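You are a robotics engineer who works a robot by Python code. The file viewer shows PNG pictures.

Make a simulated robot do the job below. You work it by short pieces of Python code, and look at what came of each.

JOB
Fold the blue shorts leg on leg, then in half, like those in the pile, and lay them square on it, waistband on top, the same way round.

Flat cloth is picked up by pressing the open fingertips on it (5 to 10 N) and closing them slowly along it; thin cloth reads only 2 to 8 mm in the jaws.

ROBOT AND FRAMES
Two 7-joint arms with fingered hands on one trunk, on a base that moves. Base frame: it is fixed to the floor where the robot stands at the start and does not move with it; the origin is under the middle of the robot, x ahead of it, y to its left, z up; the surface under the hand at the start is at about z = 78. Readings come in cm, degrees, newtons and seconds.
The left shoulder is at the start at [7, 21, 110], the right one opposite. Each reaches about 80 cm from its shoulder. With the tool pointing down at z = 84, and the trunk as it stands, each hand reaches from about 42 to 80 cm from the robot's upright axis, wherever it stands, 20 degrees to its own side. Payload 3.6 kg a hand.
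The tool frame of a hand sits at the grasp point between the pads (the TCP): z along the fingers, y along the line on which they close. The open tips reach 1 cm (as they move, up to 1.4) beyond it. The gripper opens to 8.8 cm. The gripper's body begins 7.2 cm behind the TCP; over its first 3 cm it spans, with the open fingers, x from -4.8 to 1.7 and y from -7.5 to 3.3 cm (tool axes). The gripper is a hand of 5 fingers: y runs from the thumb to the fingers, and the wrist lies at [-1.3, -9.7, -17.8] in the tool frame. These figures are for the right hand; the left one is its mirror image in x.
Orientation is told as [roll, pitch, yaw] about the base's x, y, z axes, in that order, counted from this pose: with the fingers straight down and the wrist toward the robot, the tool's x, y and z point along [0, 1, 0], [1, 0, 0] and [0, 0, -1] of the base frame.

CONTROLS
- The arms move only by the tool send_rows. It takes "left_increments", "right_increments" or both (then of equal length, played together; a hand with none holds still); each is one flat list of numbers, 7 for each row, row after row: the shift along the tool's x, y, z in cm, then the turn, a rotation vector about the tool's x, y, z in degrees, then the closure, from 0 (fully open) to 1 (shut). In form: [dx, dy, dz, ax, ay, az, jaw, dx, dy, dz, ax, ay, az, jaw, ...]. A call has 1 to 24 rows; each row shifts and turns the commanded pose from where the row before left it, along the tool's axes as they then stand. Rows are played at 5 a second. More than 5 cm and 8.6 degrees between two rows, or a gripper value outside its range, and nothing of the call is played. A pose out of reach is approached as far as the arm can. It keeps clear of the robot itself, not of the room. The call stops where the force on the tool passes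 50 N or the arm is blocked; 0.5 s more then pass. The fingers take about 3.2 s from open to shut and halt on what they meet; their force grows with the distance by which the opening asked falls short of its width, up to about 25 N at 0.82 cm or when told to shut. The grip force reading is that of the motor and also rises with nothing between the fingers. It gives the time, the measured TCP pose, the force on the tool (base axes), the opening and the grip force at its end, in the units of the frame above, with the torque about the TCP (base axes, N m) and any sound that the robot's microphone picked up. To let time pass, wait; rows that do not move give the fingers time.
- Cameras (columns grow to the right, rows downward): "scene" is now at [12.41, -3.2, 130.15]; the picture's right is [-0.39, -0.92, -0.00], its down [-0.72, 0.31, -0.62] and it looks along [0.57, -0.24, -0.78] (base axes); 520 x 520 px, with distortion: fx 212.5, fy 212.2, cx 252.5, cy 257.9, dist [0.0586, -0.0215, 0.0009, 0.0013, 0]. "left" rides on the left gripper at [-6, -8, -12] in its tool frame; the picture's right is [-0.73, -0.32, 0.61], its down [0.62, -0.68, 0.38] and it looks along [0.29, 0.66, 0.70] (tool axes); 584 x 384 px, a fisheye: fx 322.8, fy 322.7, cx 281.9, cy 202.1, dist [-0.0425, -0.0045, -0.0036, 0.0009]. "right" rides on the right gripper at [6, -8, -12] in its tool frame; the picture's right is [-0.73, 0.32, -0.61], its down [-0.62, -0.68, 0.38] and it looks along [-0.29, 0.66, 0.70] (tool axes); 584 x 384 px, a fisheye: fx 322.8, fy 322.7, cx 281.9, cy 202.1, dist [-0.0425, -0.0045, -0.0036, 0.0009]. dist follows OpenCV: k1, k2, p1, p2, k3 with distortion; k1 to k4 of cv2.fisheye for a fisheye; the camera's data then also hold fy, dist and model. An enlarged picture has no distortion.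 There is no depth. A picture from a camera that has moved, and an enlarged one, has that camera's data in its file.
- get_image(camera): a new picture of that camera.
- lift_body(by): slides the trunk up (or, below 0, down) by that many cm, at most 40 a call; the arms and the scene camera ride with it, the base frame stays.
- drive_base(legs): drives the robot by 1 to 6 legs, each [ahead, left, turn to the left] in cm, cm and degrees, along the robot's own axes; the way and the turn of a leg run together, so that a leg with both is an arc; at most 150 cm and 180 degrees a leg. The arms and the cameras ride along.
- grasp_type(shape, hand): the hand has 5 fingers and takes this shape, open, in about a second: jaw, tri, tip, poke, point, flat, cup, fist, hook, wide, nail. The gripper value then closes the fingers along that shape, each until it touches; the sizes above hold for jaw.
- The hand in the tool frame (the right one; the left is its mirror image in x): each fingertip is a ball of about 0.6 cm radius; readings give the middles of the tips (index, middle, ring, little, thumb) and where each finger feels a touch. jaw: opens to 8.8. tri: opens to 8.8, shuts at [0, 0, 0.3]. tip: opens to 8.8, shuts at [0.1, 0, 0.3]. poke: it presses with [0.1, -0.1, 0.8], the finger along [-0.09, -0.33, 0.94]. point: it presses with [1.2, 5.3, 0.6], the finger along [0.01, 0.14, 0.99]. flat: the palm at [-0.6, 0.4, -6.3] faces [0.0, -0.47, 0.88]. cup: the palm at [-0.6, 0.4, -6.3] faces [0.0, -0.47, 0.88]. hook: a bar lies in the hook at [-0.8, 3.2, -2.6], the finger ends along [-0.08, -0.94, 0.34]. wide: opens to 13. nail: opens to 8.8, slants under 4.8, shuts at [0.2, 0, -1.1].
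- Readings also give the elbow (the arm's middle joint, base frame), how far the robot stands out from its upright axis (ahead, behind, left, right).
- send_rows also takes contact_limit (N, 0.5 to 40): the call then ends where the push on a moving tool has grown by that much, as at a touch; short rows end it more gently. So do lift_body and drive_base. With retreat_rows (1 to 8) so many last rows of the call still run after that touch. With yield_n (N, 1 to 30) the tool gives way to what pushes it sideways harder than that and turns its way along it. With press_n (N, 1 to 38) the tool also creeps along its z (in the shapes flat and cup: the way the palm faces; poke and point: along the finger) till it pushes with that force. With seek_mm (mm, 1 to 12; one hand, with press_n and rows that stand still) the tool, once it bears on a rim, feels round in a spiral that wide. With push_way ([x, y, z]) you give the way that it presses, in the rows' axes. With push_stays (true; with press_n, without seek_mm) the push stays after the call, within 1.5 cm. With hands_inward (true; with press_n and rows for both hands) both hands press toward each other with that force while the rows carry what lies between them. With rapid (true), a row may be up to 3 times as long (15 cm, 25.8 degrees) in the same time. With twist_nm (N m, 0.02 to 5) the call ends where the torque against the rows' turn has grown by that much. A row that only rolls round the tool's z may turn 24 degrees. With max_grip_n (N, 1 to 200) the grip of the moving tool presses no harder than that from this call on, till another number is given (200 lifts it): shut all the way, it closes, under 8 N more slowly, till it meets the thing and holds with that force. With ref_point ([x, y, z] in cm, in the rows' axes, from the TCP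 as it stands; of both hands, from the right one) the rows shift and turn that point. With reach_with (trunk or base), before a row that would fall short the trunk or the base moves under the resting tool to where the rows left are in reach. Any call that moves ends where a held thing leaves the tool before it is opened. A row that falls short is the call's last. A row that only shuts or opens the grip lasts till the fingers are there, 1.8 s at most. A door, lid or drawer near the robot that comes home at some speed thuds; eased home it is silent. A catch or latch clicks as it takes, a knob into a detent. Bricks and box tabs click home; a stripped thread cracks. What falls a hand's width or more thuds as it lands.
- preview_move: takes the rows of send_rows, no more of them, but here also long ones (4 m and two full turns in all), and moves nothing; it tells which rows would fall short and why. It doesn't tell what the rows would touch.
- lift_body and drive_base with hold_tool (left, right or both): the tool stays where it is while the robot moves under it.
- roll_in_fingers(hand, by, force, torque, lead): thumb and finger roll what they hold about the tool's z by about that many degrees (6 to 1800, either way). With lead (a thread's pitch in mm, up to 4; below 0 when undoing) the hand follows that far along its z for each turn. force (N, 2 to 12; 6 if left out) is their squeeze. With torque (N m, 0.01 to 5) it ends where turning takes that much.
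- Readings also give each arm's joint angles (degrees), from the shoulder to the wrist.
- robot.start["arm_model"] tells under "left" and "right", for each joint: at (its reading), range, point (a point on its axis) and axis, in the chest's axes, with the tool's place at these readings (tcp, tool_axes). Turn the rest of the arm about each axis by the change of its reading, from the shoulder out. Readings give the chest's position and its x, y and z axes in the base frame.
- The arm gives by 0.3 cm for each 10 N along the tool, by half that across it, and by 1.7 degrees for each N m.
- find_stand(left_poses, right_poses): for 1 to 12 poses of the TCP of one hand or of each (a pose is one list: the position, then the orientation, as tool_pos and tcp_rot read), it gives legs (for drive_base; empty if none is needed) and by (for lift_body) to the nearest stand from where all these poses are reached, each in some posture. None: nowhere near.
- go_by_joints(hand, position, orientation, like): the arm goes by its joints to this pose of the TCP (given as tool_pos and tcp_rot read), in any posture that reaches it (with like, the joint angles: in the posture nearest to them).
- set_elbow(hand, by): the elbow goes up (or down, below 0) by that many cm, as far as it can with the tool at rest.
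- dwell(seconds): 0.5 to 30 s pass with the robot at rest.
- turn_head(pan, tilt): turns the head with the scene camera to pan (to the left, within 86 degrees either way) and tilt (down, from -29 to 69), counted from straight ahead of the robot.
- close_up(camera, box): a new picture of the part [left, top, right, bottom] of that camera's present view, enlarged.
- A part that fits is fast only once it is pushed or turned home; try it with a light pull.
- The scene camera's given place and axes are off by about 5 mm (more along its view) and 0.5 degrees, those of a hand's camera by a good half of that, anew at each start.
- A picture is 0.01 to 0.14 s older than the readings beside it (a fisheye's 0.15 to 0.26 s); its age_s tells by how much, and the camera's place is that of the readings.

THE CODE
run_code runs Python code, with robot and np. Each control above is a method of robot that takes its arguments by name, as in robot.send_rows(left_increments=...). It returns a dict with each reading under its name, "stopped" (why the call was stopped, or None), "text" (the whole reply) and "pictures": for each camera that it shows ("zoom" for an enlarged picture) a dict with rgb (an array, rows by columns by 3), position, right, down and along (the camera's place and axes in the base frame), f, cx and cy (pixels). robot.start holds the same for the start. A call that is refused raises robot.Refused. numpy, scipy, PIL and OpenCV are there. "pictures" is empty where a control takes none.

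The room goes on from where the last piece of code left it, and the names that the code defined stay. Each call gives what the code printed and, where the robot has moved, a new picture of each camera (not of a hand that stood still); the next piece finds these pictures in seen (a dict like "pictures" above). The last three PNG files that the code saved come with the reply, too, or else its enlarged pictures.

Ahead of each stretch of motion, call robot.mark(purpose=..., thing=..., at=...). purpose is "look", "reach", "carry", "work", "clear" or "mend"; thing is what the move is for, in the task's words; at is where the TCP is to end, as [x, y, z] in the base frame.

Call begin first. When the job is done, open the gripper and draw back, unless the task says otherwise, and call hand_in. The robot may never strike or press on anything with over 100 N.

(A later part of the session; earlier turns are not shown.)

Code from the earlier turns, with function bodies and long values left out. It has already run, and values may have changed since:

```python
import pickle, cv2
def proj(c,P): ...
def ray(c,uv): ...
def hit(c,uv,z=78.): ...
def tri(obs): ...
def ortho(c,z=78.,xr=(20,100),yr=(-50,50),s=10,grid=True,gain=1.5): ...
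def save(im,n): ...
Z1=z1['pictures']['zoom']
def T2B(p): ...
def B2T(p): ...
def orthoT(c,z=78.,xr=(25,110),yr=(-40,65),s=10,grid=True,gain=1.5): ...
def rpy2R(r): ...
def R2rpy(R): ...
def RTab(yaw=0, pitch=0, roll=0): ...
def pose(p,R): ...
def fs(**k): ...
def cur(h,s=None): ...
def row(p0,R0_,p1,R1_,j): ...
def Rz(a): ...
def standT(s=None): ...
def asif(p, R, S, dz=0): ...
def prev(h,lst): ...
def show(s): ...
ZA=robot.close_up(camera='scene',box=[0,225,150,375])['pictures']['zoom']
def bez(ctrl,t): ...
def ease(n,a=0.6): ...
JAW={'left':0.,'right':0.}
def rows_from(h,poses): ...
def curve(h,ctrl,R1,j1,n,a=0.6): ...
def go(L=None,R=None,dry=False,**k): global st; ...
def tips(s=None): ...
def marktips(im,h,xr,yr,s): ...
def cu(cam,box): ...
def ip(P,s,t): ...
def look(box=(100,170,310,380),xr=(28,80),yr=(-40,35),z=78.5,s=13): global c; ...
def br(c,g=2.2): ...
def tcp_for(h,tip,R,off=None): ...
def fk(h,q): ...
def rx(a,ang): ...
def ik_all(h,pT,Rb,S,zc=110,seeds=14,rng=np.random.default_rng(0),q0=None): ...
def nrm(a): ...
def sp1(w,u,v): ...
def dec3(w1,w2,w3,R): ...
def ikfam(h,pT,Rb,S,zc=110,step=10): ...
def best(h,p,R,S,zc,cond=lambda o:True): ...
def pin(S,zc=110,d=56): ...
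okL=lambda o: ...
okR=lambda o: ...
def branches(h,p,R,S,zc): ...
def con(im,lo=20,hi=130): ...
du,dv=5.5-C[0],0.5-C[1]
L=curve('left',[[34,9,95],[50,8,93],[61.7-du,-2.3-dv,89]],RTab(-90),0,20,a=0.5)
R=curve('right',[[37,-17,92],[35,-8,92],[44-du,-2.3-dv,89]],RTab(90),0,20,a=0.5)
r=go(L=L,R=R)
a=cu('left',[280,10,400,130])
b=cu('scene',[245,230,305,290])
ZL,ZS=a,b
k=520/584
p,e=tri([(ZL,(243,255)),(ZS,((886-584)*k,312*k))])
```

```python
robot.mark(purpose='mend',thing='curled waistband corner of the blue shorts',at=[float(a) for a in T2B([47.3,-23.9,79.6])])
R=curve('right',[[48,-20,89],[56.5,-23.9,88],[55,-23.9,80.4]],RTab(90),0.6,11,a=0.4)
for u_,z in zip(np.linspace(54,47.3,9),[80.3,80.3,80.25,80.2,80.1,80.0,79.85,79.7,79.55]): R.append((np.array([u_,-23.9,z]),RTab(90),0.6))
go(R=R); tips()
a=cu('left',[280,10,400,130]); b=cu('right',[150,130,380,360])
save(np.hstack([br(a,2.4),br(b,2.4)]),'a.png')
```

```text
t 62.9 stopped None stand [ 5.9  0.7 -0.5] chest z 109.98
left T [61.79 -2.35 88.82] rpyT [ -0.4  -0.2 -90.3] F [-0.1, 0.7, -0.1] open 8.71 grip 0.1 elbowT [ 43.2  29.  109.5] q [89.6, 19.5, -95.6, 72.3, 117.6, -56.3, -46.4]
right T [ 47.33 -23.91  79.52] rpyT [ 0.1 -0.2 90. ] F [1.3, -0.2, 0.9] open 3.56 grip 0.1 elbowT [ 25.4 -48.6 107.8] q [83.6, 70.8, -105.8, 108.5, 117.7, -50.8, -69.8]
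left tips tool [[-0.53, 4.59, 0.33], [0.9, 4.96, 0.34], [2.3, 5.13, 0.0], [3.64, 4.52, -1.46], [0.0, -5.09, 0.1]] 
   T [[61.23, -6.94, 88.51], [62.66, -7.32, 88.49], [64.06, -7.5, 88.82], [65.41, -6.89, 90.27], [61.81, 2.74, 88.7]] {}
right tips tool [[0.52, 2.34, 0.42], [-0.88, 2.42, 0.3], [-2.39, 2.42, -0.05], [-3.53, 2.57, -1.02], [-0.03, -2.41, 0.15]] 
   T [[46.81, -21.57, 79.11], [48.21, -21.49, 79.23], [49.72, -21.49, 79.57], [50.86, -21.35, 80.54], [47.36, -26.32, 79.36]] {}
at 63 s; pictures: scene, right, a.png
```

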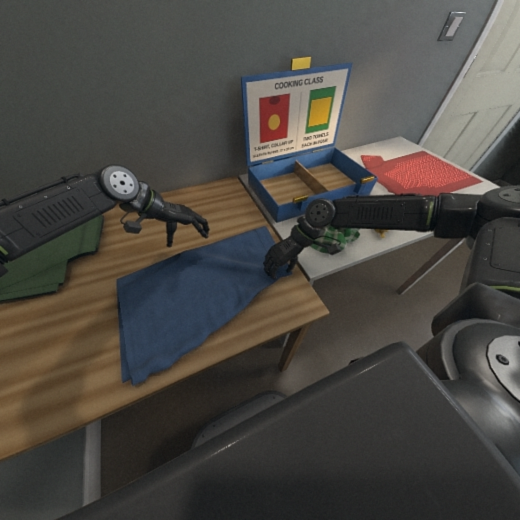

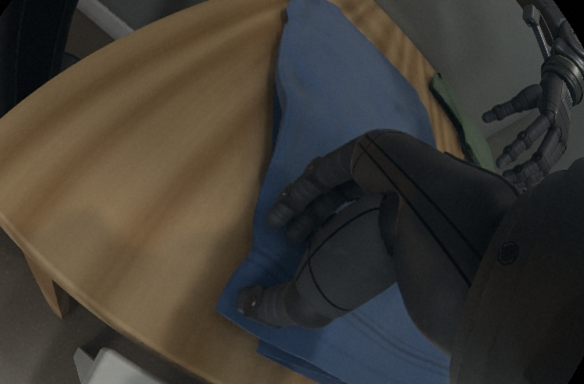

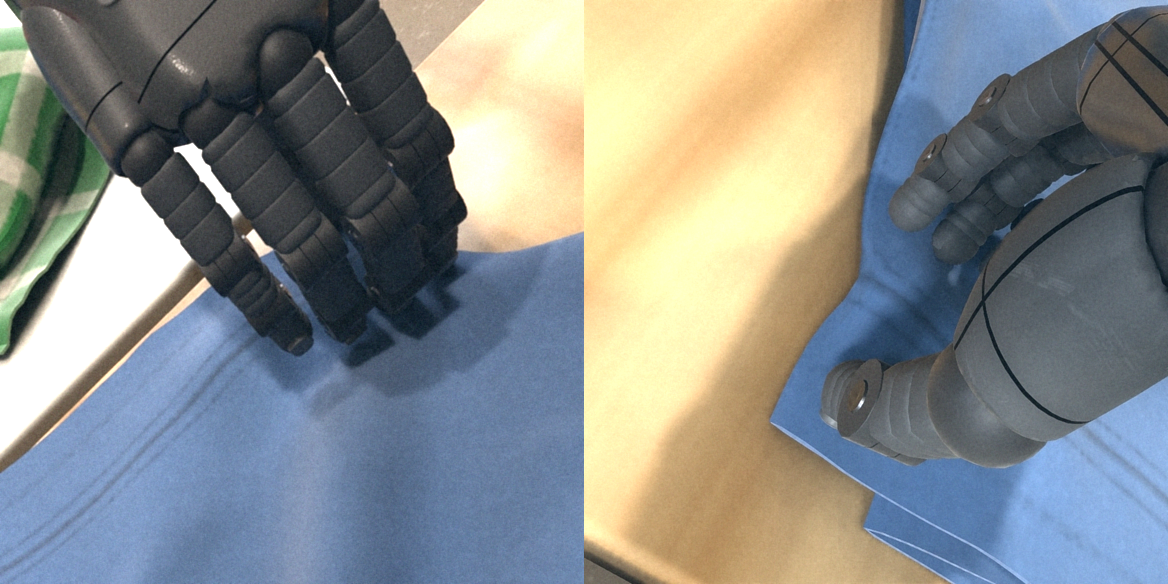

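```python
c=cu('scene',[100,190,320,410])
save(orthoT(c,z=78.6,xr=(28,80),yr=(-40,35),s=14,gain=2),'b.png')
for uv in((771,421),(864,527),(861,272)): print(B2T(hit(b,(uv[0]-584,uv[1]),78.6)).round(1))
save(orthoT(seen['right'],z=78.6,xr=(32,64),yr=(-34,24),s=16,gain=2.3),'a.png')
```

```text
[ 46.  -27.3  78.6]
[ 48.8 -28.   78.6]
[ 46.3 -23.4  78.6]
at 63 s; pictures: b.png, a.png
```

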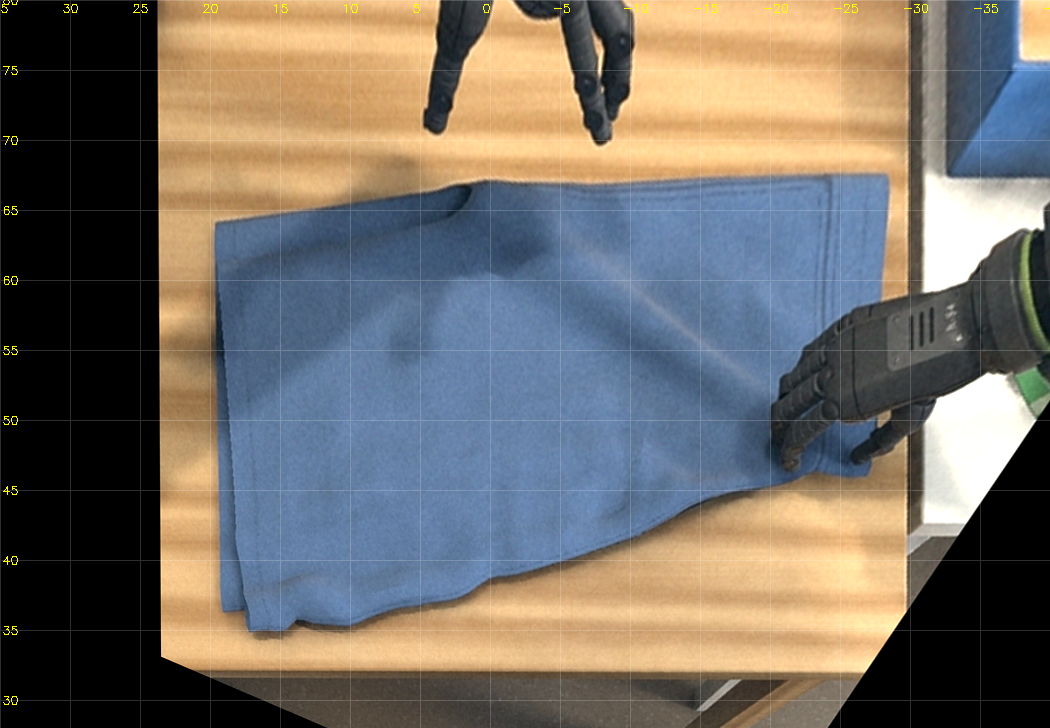

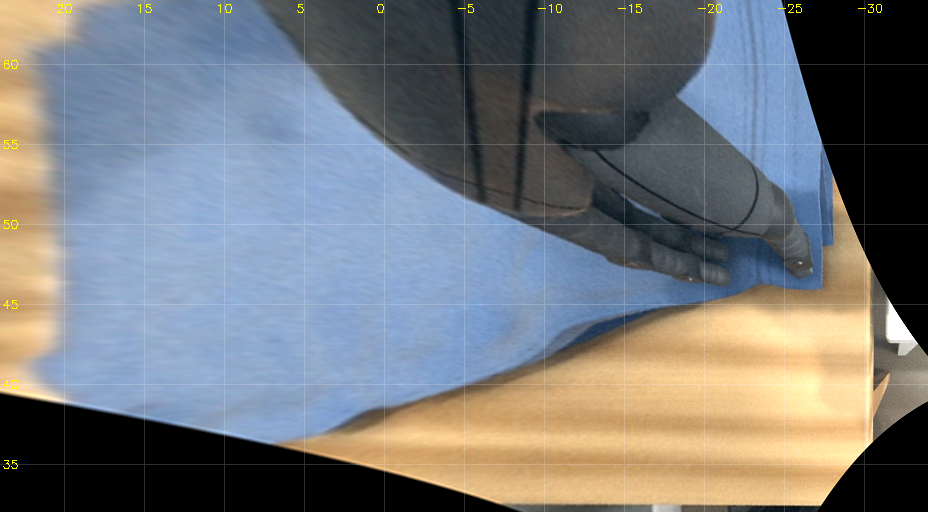

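```python
R=[(np.array([u_,-24.0,z]),RTab(90),0.6) for u_,z in zip(np.linspace(47.75,49.9,6),np.linspace(79.5,79.65,6))]
go(R=R)
b=cu('right',[150,130,380,360]); c=cu('scene',[100,190,320,410])
save(orthoT(c,z=78.6,xr=(28,80),yr=(-40,35),s=14,gain=2),'b.png'); save(br(b,2.4),'a.png')
```

```text
t 64.8 stopped None stand [ 5.9  0.7 -0.5] chest z 109.98
left T [61.79 -2.35 88.83] rpyT [ -0.4  -0.2 -90.3] F [-0.1, 0.7, -0.2] open 8.71 grip 0.1 elbowT [ 43.2  29.  109.5] q [89.6, 19.5, -95.6, 72.3, 117.6, -56.3, -46.3]
right T [ 49.85 -24.05  79.63] rpyT [ 0.1  0.1 90. ] F [-1.0, 0.5, 0.6] open 3.56 grip 0.1 elbowT [ 27.2 -47.7 107.6] q [83.2, 67.1, -104.2, 102.7, 119.5, -52.8, -71.3]
at 65 s; pictures: scene, right, b.png, a.png
```

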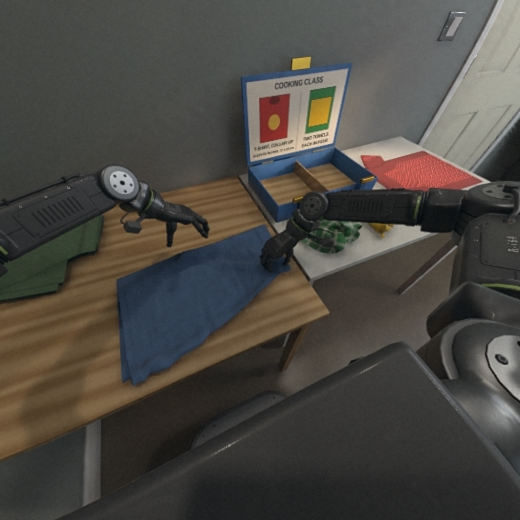

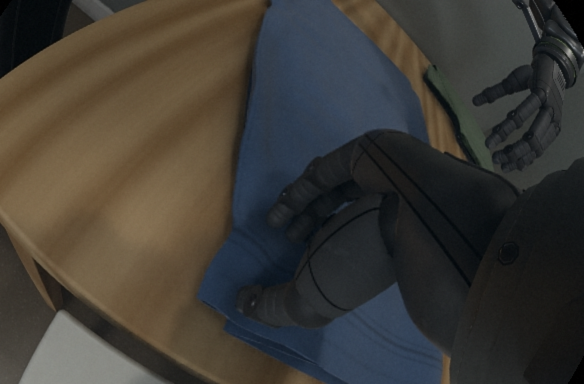

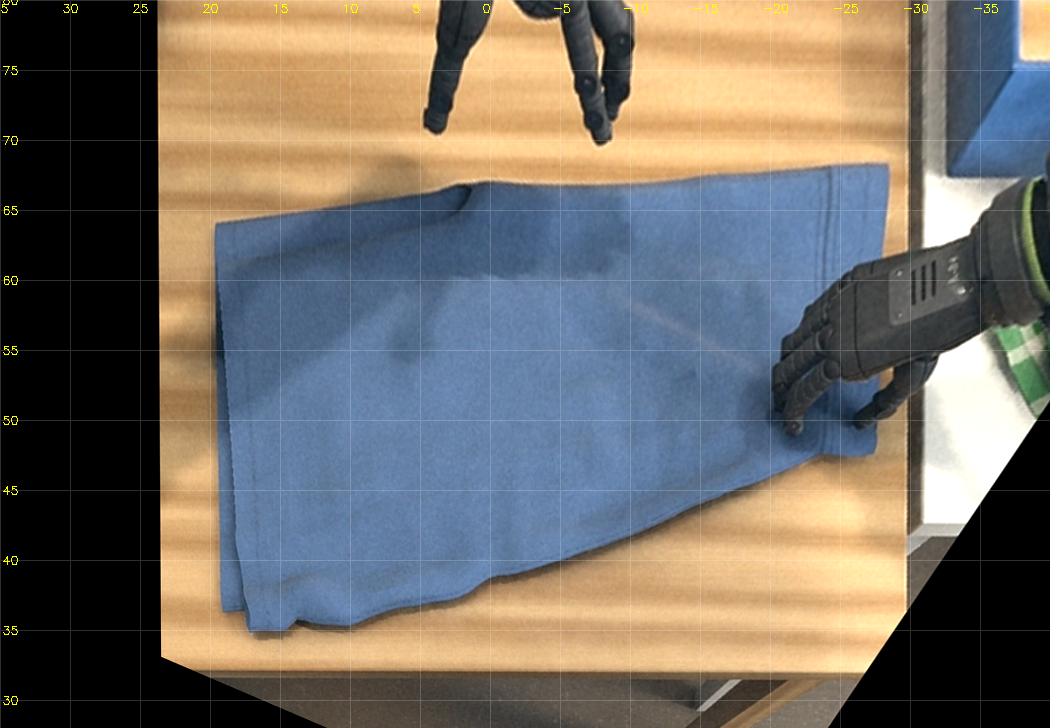

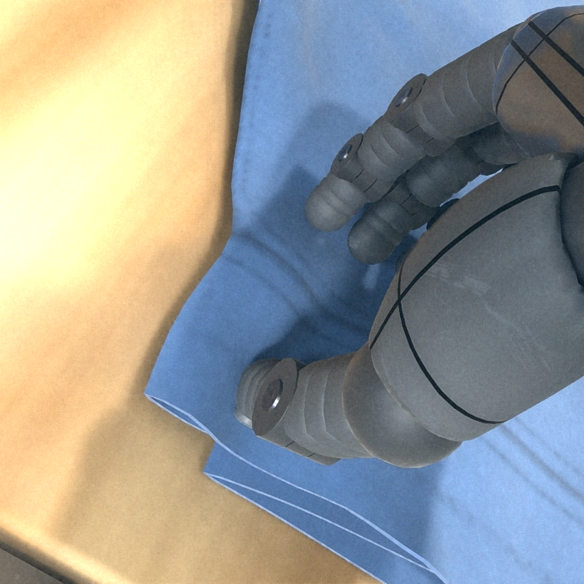

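```python
robot.mark(purpose='reach',thing='crosswise fold line of the blue shorts',at=[float(a) for a in T2B([61.5,-2.3,79.4])])
go(L=curve('left',[[61.5,-2.3,80.4]],RTab(-90),0,16),R=curve('right',[[50.3,-24,88],[44.2,-3,87],[44.2,-2.3,80.4]],RTab(90),0,16))
look(box=(100,190,320,410))
```

```text
t 68.5 stopped None stand [ 5.9  0.7 -0.5] chest z 109.83
left T [61.59 -2.24 80.42] rpyT [  0.2   0.1 -90.2] F [-0.5, 0.3, 0.6] open 8.71 grip 0.0 elbowT [ 42.9  28.1 105.1] q [81.8, 18.0, -98.4, 69.3, 114.9, -49.8, -51.1]
right T [44.17 -2.25 80.4 ] rpyT [ 0.   0.2 90. ] F [0.1, -0.2, 0.3] open 8.19 grip 0.0 elbowT [ 37.9 -38.5 108.1] q [88.4, 40.6, -110.9, 119.5, 86.9, -35.6, -15.0]
at 69 s; pictures: scene, right, left, c.png, b.png, a.png
```

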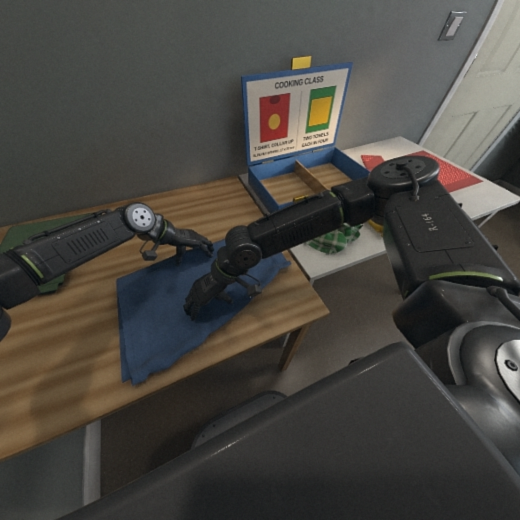

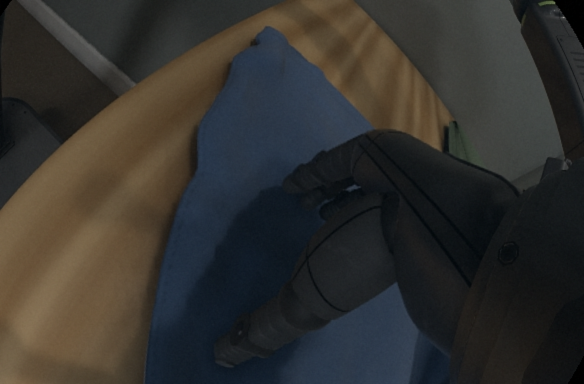

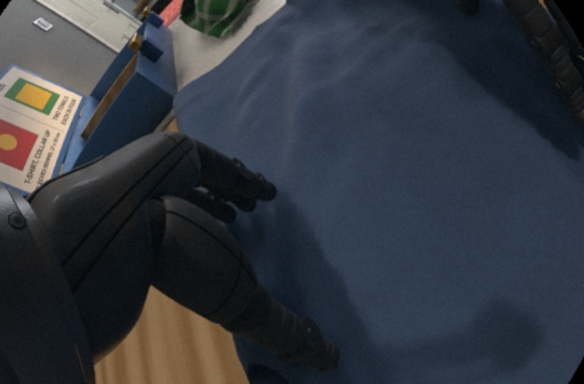

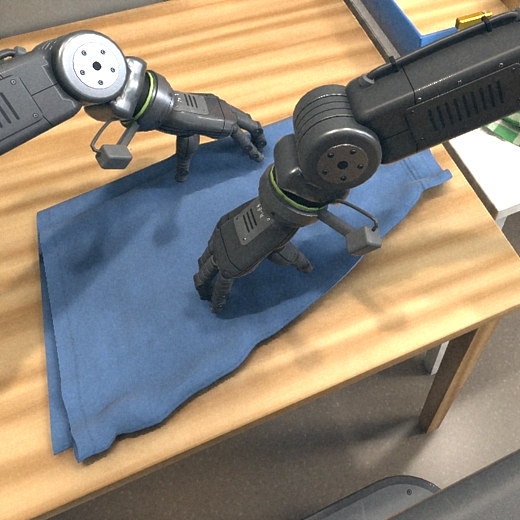

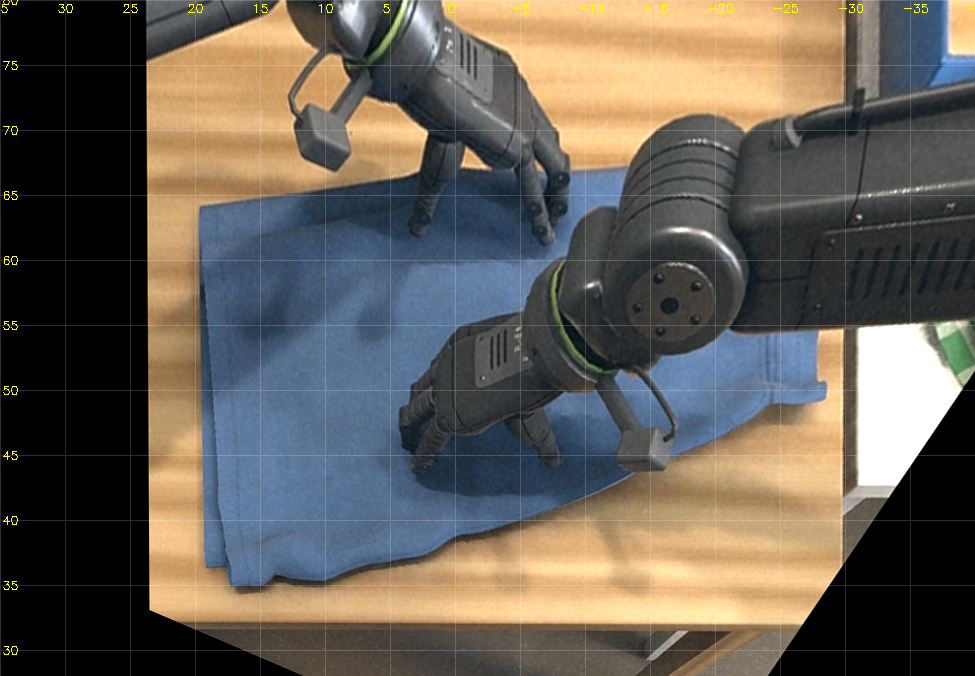

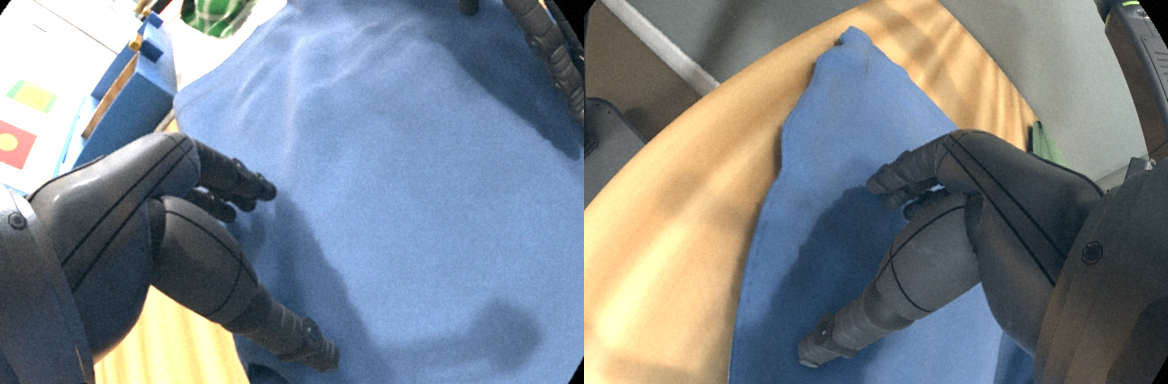

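```python
robot.mark(purpose='work',thing='pinch the fold line of the blue shorts',at=[float(a) for a in T2B([61.5,-2.3,79.2])])
rows=[0,0,0.3,0,0,0,0]*2+[0,0,0,0,0,0,0]*7
st=robot.send_rows(left_increments=rows,right_increments=rows,press_n=8)
show(st);tips()
```

```text
t 71.8 stopped None stand [ 5.9  0.7 -0.5] chest z 109.83
left T [61.52 -2.25 79.17] rpyT [  0.4  -0.5 -90.2] F [1.4, 2.0, 7.7] open 7.83 grip 0.1 elbowT [ 42.8  28.1 104.1] q [79.9, 17.8, -97.9, 68.1, 114.4, -48.9, -52.6]
right T [44.19 -2.18 79.22] rpyT [-0.2 -0.3 89.9] F [0.2, -2.3, 7.7] open 8.45 grip 0.1 elbowT [ 37.9 -38.4 107.3] q [86.5, 40.4, -111.2, 118.4, 85.5, -34.2, -15.5]
left tips tool [[-0.49, 5.01, 0.22], [0.9, 4.96, 0.34], [2.3, 5.13, 0.0], [3.66, 4.51, -1.58], [0.04, -5.01, 0.07]] 
   T [[61.01, -7.26, 78.99], [62.4, -7.22, 78.88], [63.8, -7.39, 79.23], [65.15, -6.76, 80.81], [61.58, 2.75, 79.06]] {}
right tips tool [[0.52, 5.0, 0.2], [-0.95, 4.96, 0.28], [-2.37, 5.12, 0.12], [-3.62, 4.76, -1.65], [-0.12, -5.11, 0.2]] 
   T [[43.68, 2.83, 79.04], [45.15, 2.78, 78.97], [46.57, 2.94, 79.14], [47.81, 2.57, 80.91], [44.3, -7.28, 78.99]] {}
at 72 s; pictures: scene, right, left
```

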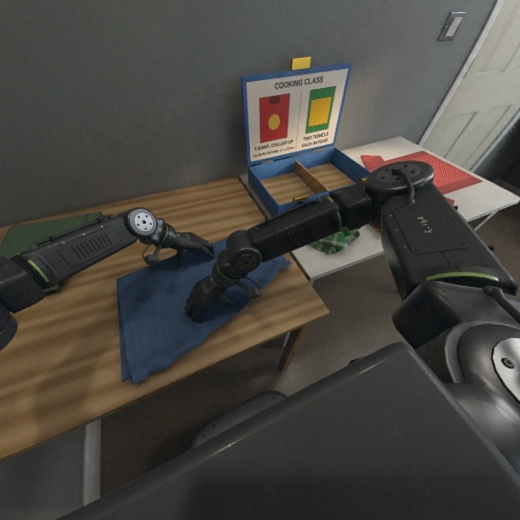

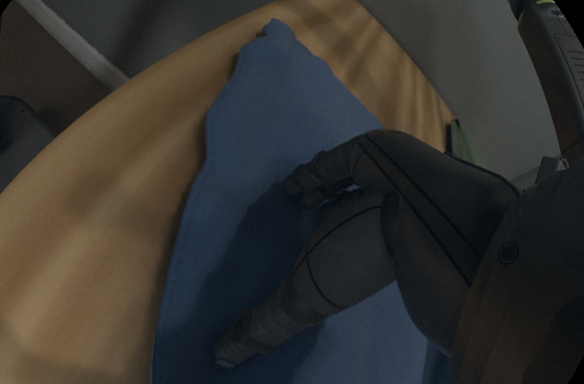

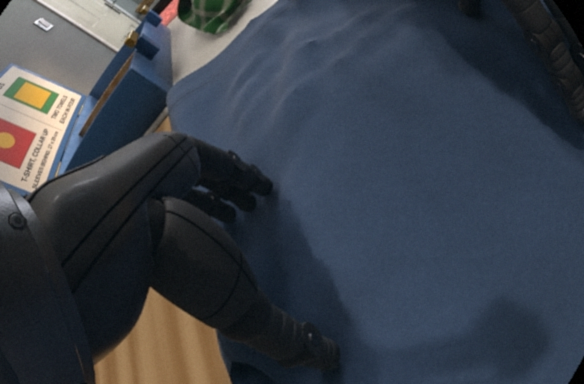

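```python
n=20; rows=[]
for i in range(n): rows+=[0,0,0,0,0,0,(i+1)/n]
rows+=[0,0,0,0,0,0,1]*2
st=robot.send_rows(left_increments=rows,right_increments=rows,press_n=8)
JAW.update(left=1.,right=1.)
show(st);tips();look(box=(100,190,320,410))
```

```text
t 88.1 stopped None stand [ 5.9  0.7 -0.5] chest z 109.84
left T [61.47 -2.4  79.31] rpyT [  0.1  -0.4 -90. ] F [-1.3, -1.6, 9.3] open 1.04 grip 25.2 elbowT [ 42.8  27.9 104.1] q [79.8, 17.5, -97.6, 67.8, 114.3, -49.4, -52.2]
right T [44.13 -2.14 79.23] rpyT [-0.1 -0.  90.1] F [-0.5, 0.4, 9.1] open 1.04 grip 25.2 elbowT [ 38.1 -38.3 107.2] q [86.5, 40.0, -111.0, 118.2, 85.8, -34.8, -15.7]
left tips tool [[-0.49, 1.31, 0.26], [0.94, 1.19, 0.3], [2.37, 1.05, 0.05], [3.63, 1.01, -1.03], [-0.22, -0.48, 0.06]] 
   T [[60.98, -3.71, 79.06], [62.41, -3.59, 79.02], [63.84, -3.45, 79.27], [65.1, -3.4, 80.35], [61.25, -1.92, 79.25]] {}
right tips tool [[0.1, 1.11, 0.15], [-0.99, 1.09, 0.17], [-2.42, 1.02, 0.11], [-3.6, 0.86, -1.05], [-0.01, -0.62, 0.01]] 
   T [[44.02, -1.03, 79.08], [45.11, -1.05, 79.06], [46.54, -1.12, 79.12], [47.72, -1.28, 80.29], [44.14, -2.76, 79.22]] {}
at 89 s; pictures: scene, right, left, c.png, b.png, a.png
```

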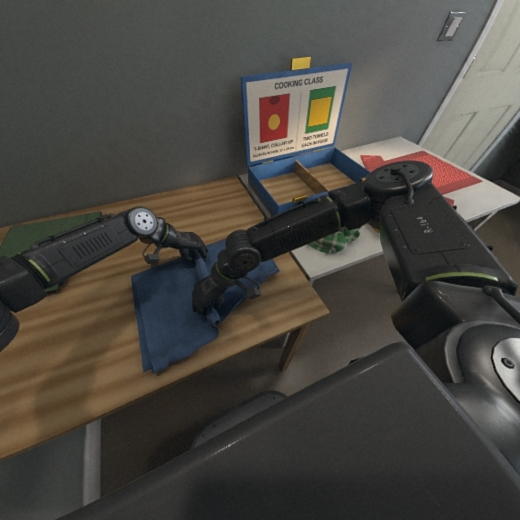

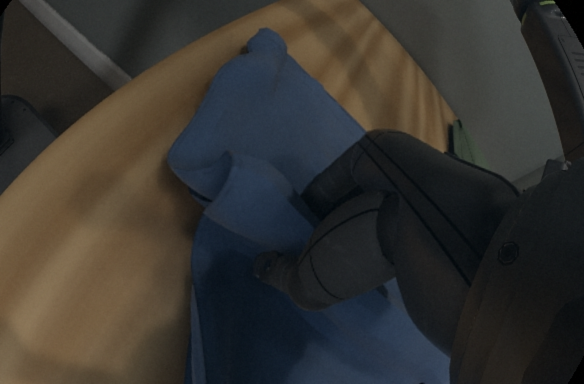

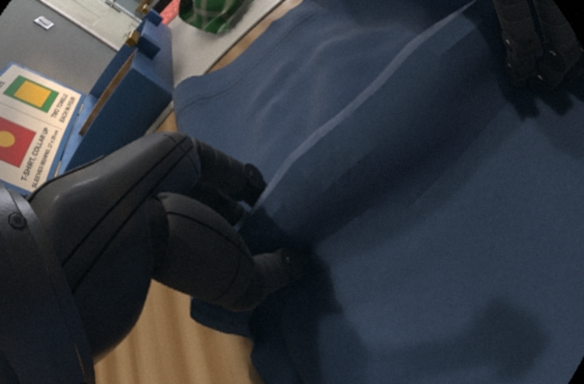

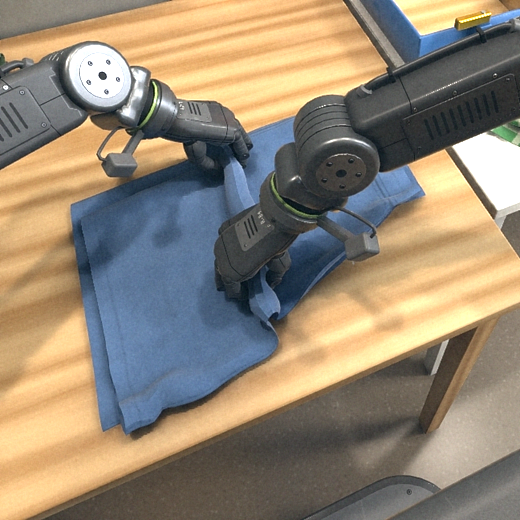

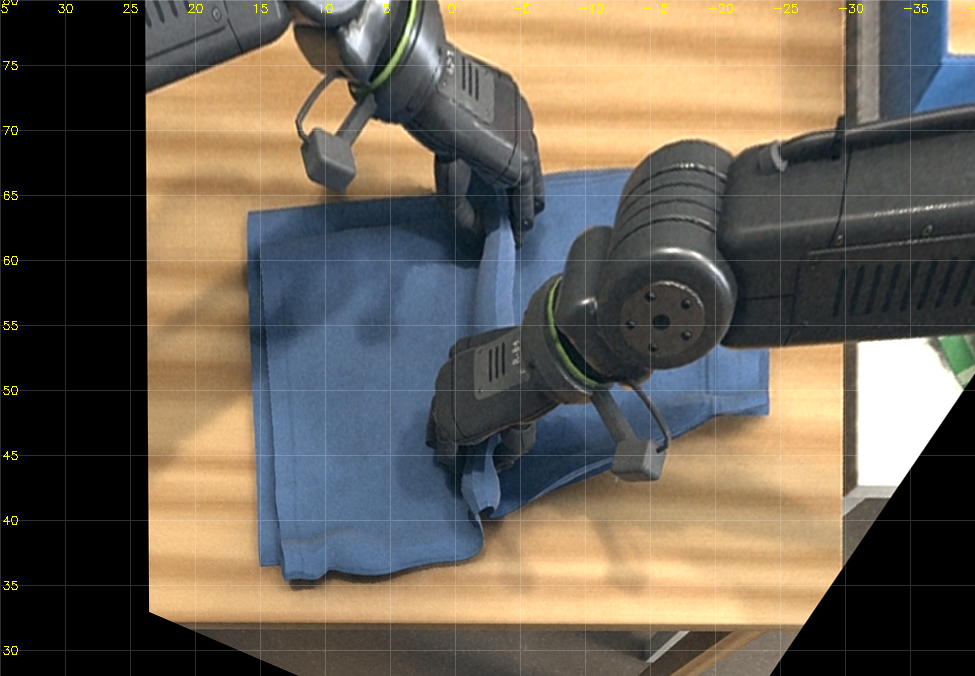

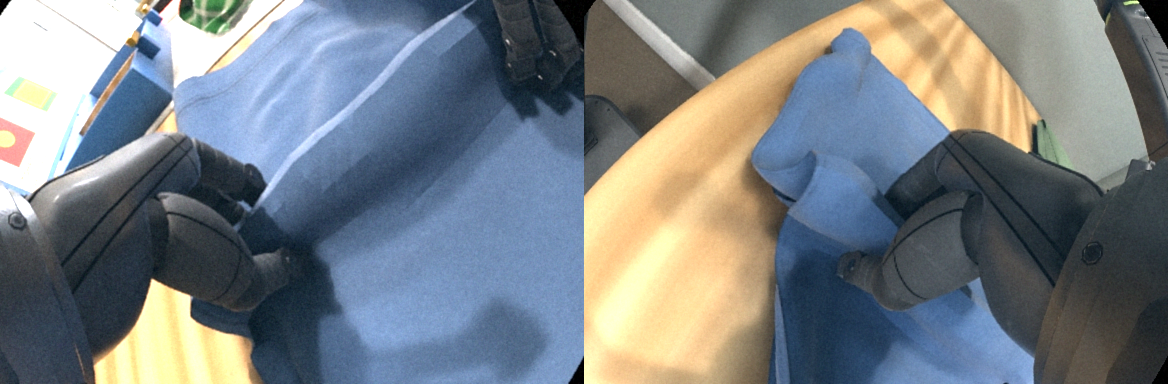

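```python
robot.mark(purpose='carry',thing='blue shorts, folding in half, to the pile',at=[float(a) for a in T2B([91,46,84])])
go(L=curve('left',[[61.5,-2.3,88.3]],RTab(-90),1,11),R=curve('right',[[44.1,-2.2,88.3]],RTab(90),1,11))
tips();look(box=(100,170,320,390))
```

```text
t 91.6 stopped None stand [ 5.9  0.7 -0.5] chest z 110.01
left T [61.56 -2.22 87.83] rpyT [  0.1   0.4 -89.8] F [0.0, -0.4, -1.7] open 0.47 grip 25.0 elbowT [ 43.1  29.1 109.1] q [88.7, 19.9, -95.8, 73.7, 115.4, -55.1, -44.9]
right T [44.22 -2.32 87.95] rpyT [ 0.1  0.2 90. ] F [-0.3, 0.2, -1.2] open 0.47 grip 25.1 elbowT [ 37.2 -39.5 111.4] q [94.9, 43.2, -103.7, 123.4, 96.1, -43.4, -14.7]
left tips tool [[-1.29, 1.23, 0.4], [0.98, 0.75, 0.26], [2.28, 0.57, -0.12], [3.58, 0.49, -1.03], [-0.99, -0.42, 0.06]] 
   T [[60.27, -3.45, 87.42], [62.54, -2.96, 87.57], [63.84, -2.78, 87.95], [65.14, -2.7, 88.86], [60.57, -1.8, 87.77]] {}
right tips tool [[0.83, 1.02, 0.35], [-0.97, 0.88, 0.23], [-2.44, 0.74, 0.23], [-3.6, 0.5, -1.03], [0.41, -0.61, 0.13]] 
   T [[43.39, -1.31, 87.6], [45.19, -1.44, 87.72], [46.66, -1.58, 87.71], [47.82, -1.82, 88.97], [43.81, -2.93, 87.82]] {}
at 92 s; pictures: scene, right, left, c.png, b.png, a.png
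```

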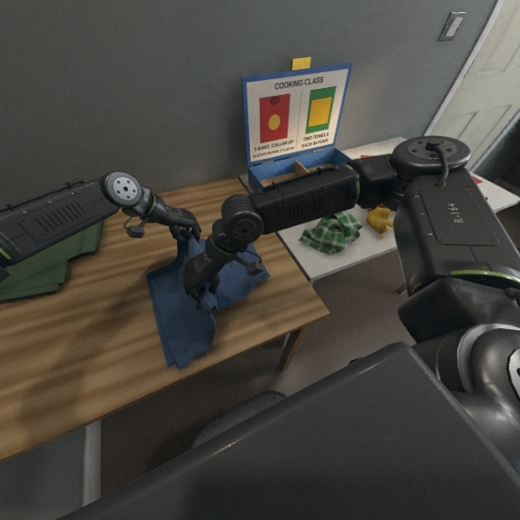

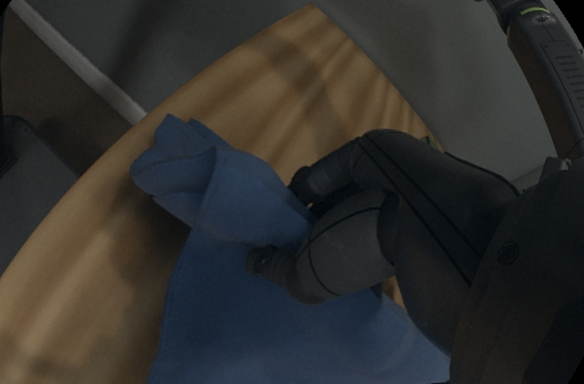

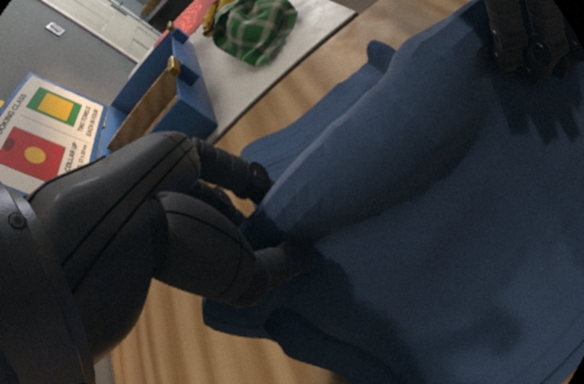

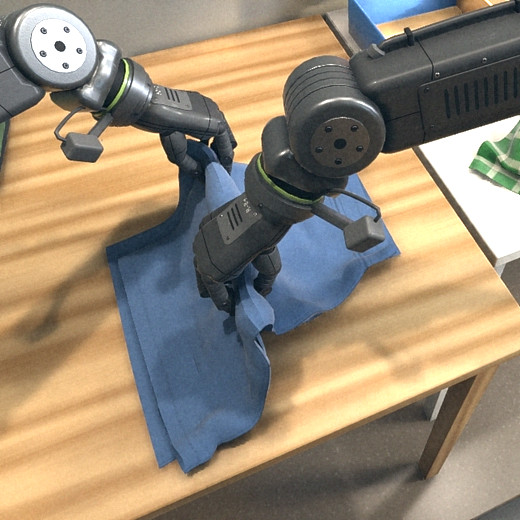

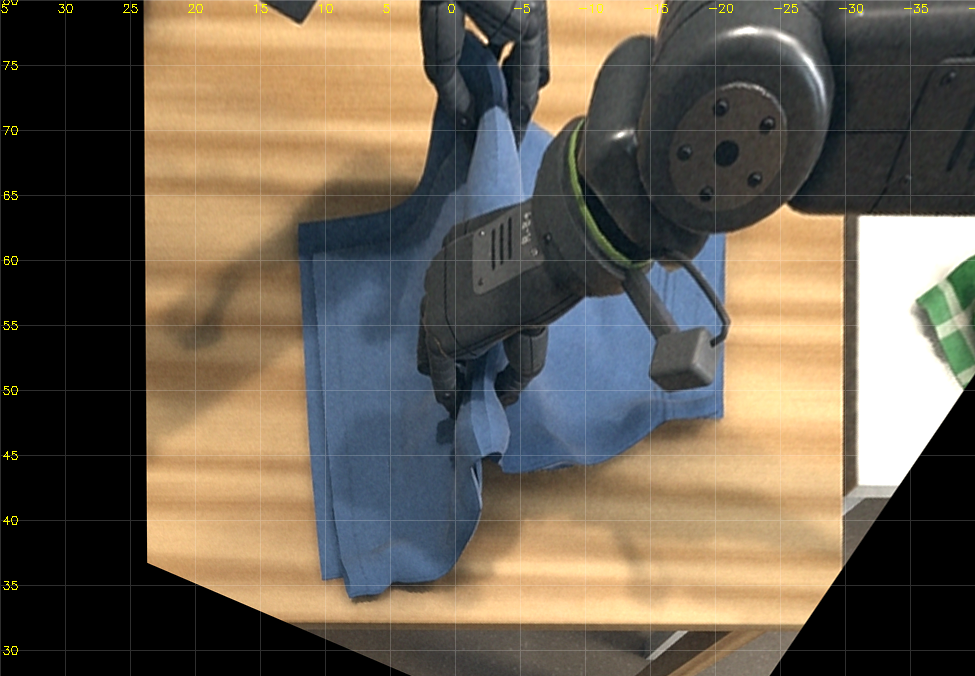

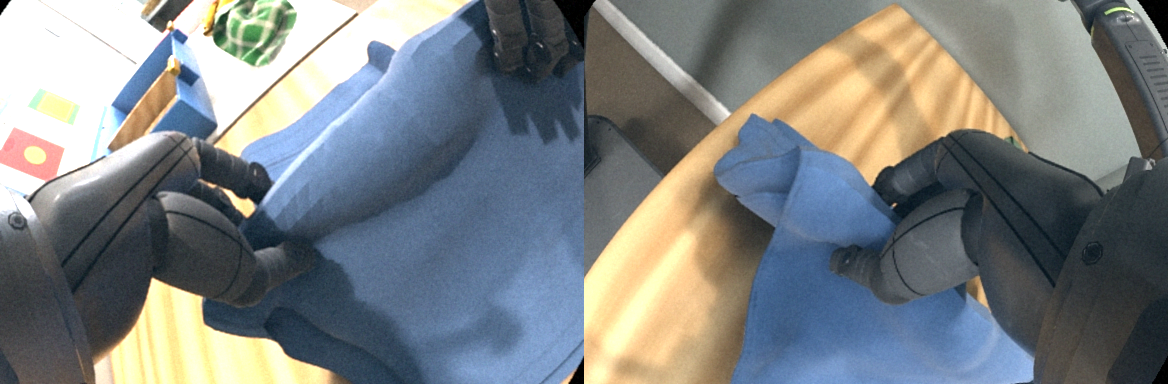

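```python
st=robot.lift_body(by=17); show(st)
c=cu('scene',[110,150,310,350]); save(br(c,2.2),'c.png')
save(np.hstack([br(robot.get_image(camera='left')['pictures']['left'],2.5),br(robot.get_image(camera='right')['pictures']['right'],2.5)]),'a.png')
```

```text
t 94.6 stopped None stand [ 5.9  0.7 -0.5] chest z 126.69
left T [ 61.55  -2.25 104.7 ] rpyT [ -0.    0.5 -89.8] F [-0.1, 0.8, -1.6] open 0.47 grip 25.4 elbowT [ 43.1  29.1 126.1] q [89.5, 19.9, -96.6, 74.0, 116.3, -54.7, -44.8]
right T [ 44.25  -2.26 104.88] rpyT [ 0.1  0.2 90. ] F [0.0, -0.1, -1.0] open 0.47 grip 24.8 elbowT [ 37.2 -39.4 128.7] q [96.3, 42.9, -104.8, 123.6, 96.7, -42.7, -14.5]
at 95 s; pictures: scene, right, left, c.png, a.png
```

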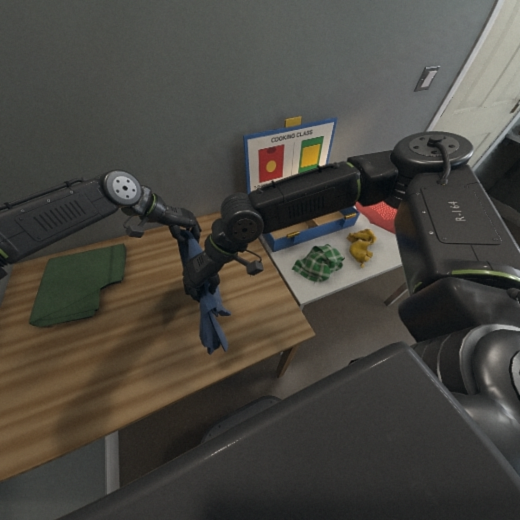

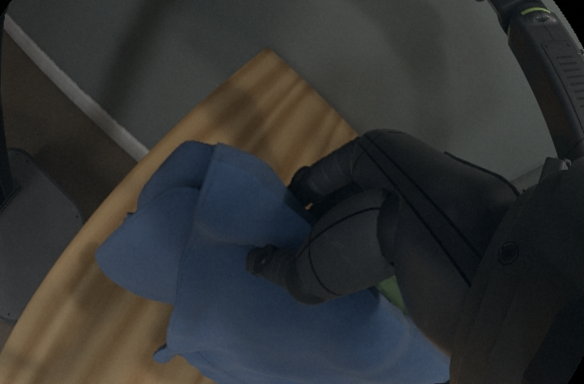

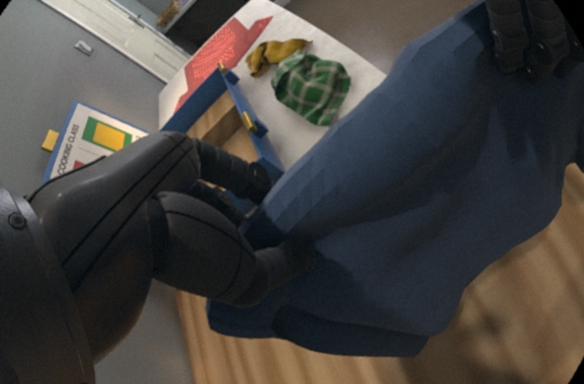

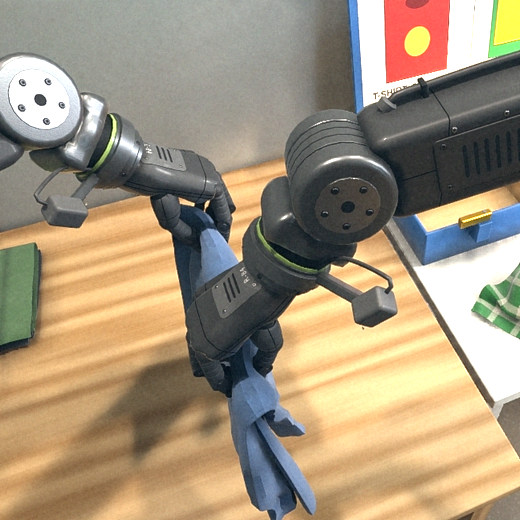

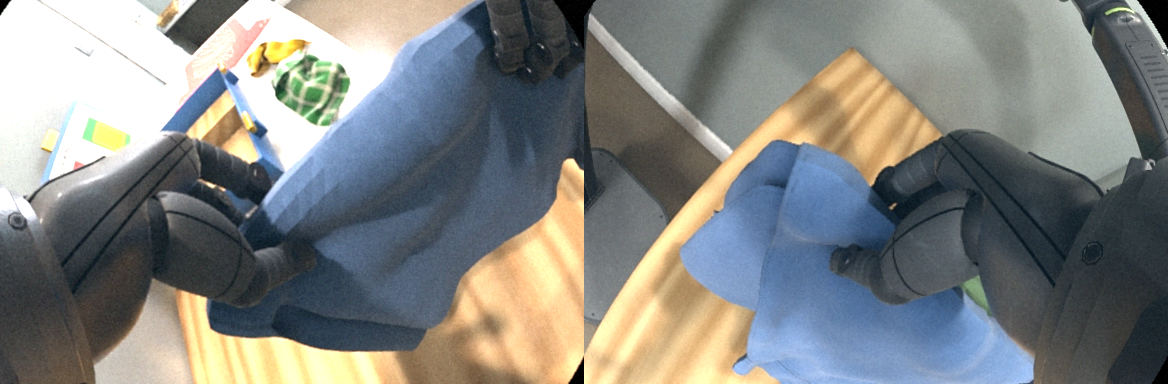

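```python
ZP=cu('scene',[20,225,140,345]); ZH=cu('scene',[165,270,255,360])
save(np.hstack([br(ZP,2.4),br(ZH,2.4)]),'c.png')
save(orthoT(ZP,z=80,xr=(60,105),yr=(15,65),s=18,gain=2.2),'b.png')
```

```text
at 99 s; pictures: c.png, b.png
```

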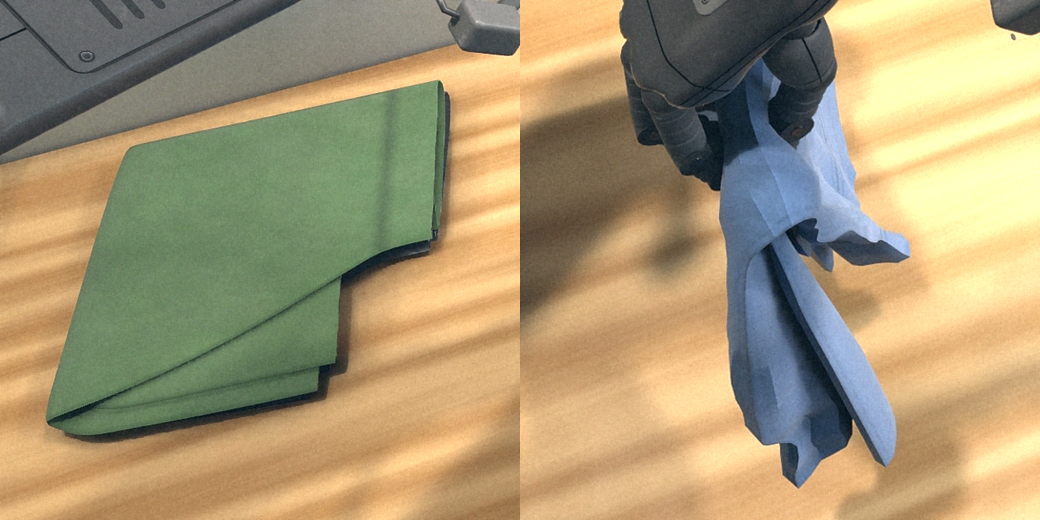

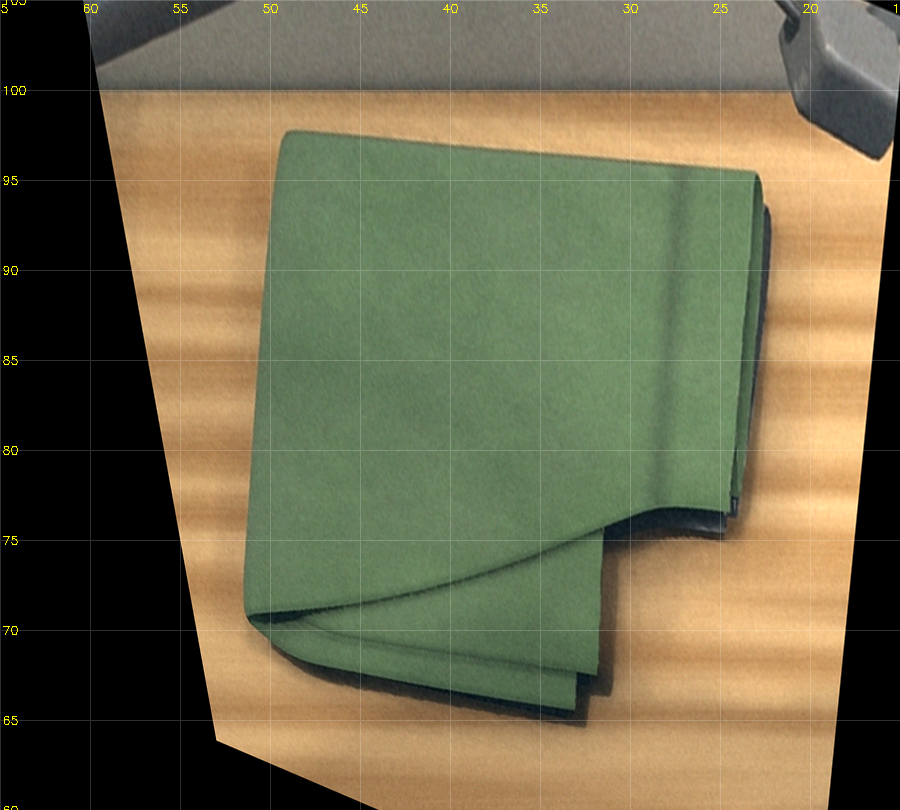

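```python
for nm,obs in {'waist far':[(ZP,(438,82)),(Z1,(456,150)),(ZA,(377,73))],'waist near':[(ZP,(431,240)),(Z1,(412,280)),(ZA,(362,253))],
  'hem up':[(ZP,(335,363)),(Z1,(293,362)),(ZA,(244,408))],'fold near':[(ZP,(47,421)),(Z1,(46,347))],'fold far':[(ZP,(130,148)),(Z1,(177,148)),(ZA,(36,147))]}.items():
    p,e=tri(obs); print(nm,B2T(p).round(2),np.round(e,2))
RI=robot.get_image(camera='right')['pictures']['right']; LI=robot.get_image(camera='left')['pictures']['left']
p,e=tri([(ZH,(385,240)),(RI,(152,367))]); print('waist corner',B2T(p).round(1),e)
# hem inner corners, assuming they hang in the plane of the ridge
for uv in((414,349),(428,329),(208,325),(275,325)):
    dd=B2T(ray(LI,uv)); o=B2T(LI['position']); print(uv,[(o+dd*(vv-o[1])/dd[1]).round(1) for vv in(-1,-2.3)])
save(np.hstack([br(LI,2.5),br(RI,2.5)]),'a.png')
```

```text
waist far [94.84 22.89 80.39] [0.1  0.02 0.1 ]
waist near [76.62 24.49 79.91] [0.15 0.11 0.09]
hem up [67.82 32.04 79.57] [0.05 0.09 0.11]
fold near [71.42 51.97 79.17] [0.02 0.02]
fold far [98.01 49.4  79.74] [0.12 0.19 0.12]
waist corner [46.9 -7.9 84.5] [0.28420526155904235, 0.28420526155904574]
(414, 349) [array([69.9, -1. , 54.5]), array([72.8, -2.3, 42.2])]
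(428, 329) [array([63.4, -1. , 68.7]), array([64.9, -2.3, 59.2])]
(208, 325) [array([ 66.3,  -1. , 106.4]), array([ 68.4,  -2.3, 104.3])]
(275, 325) [array([ 65.3,  -1. , 102.3]), array([67.2, -2.3, 99.4])]
at 99 s; pictures: a.png
```

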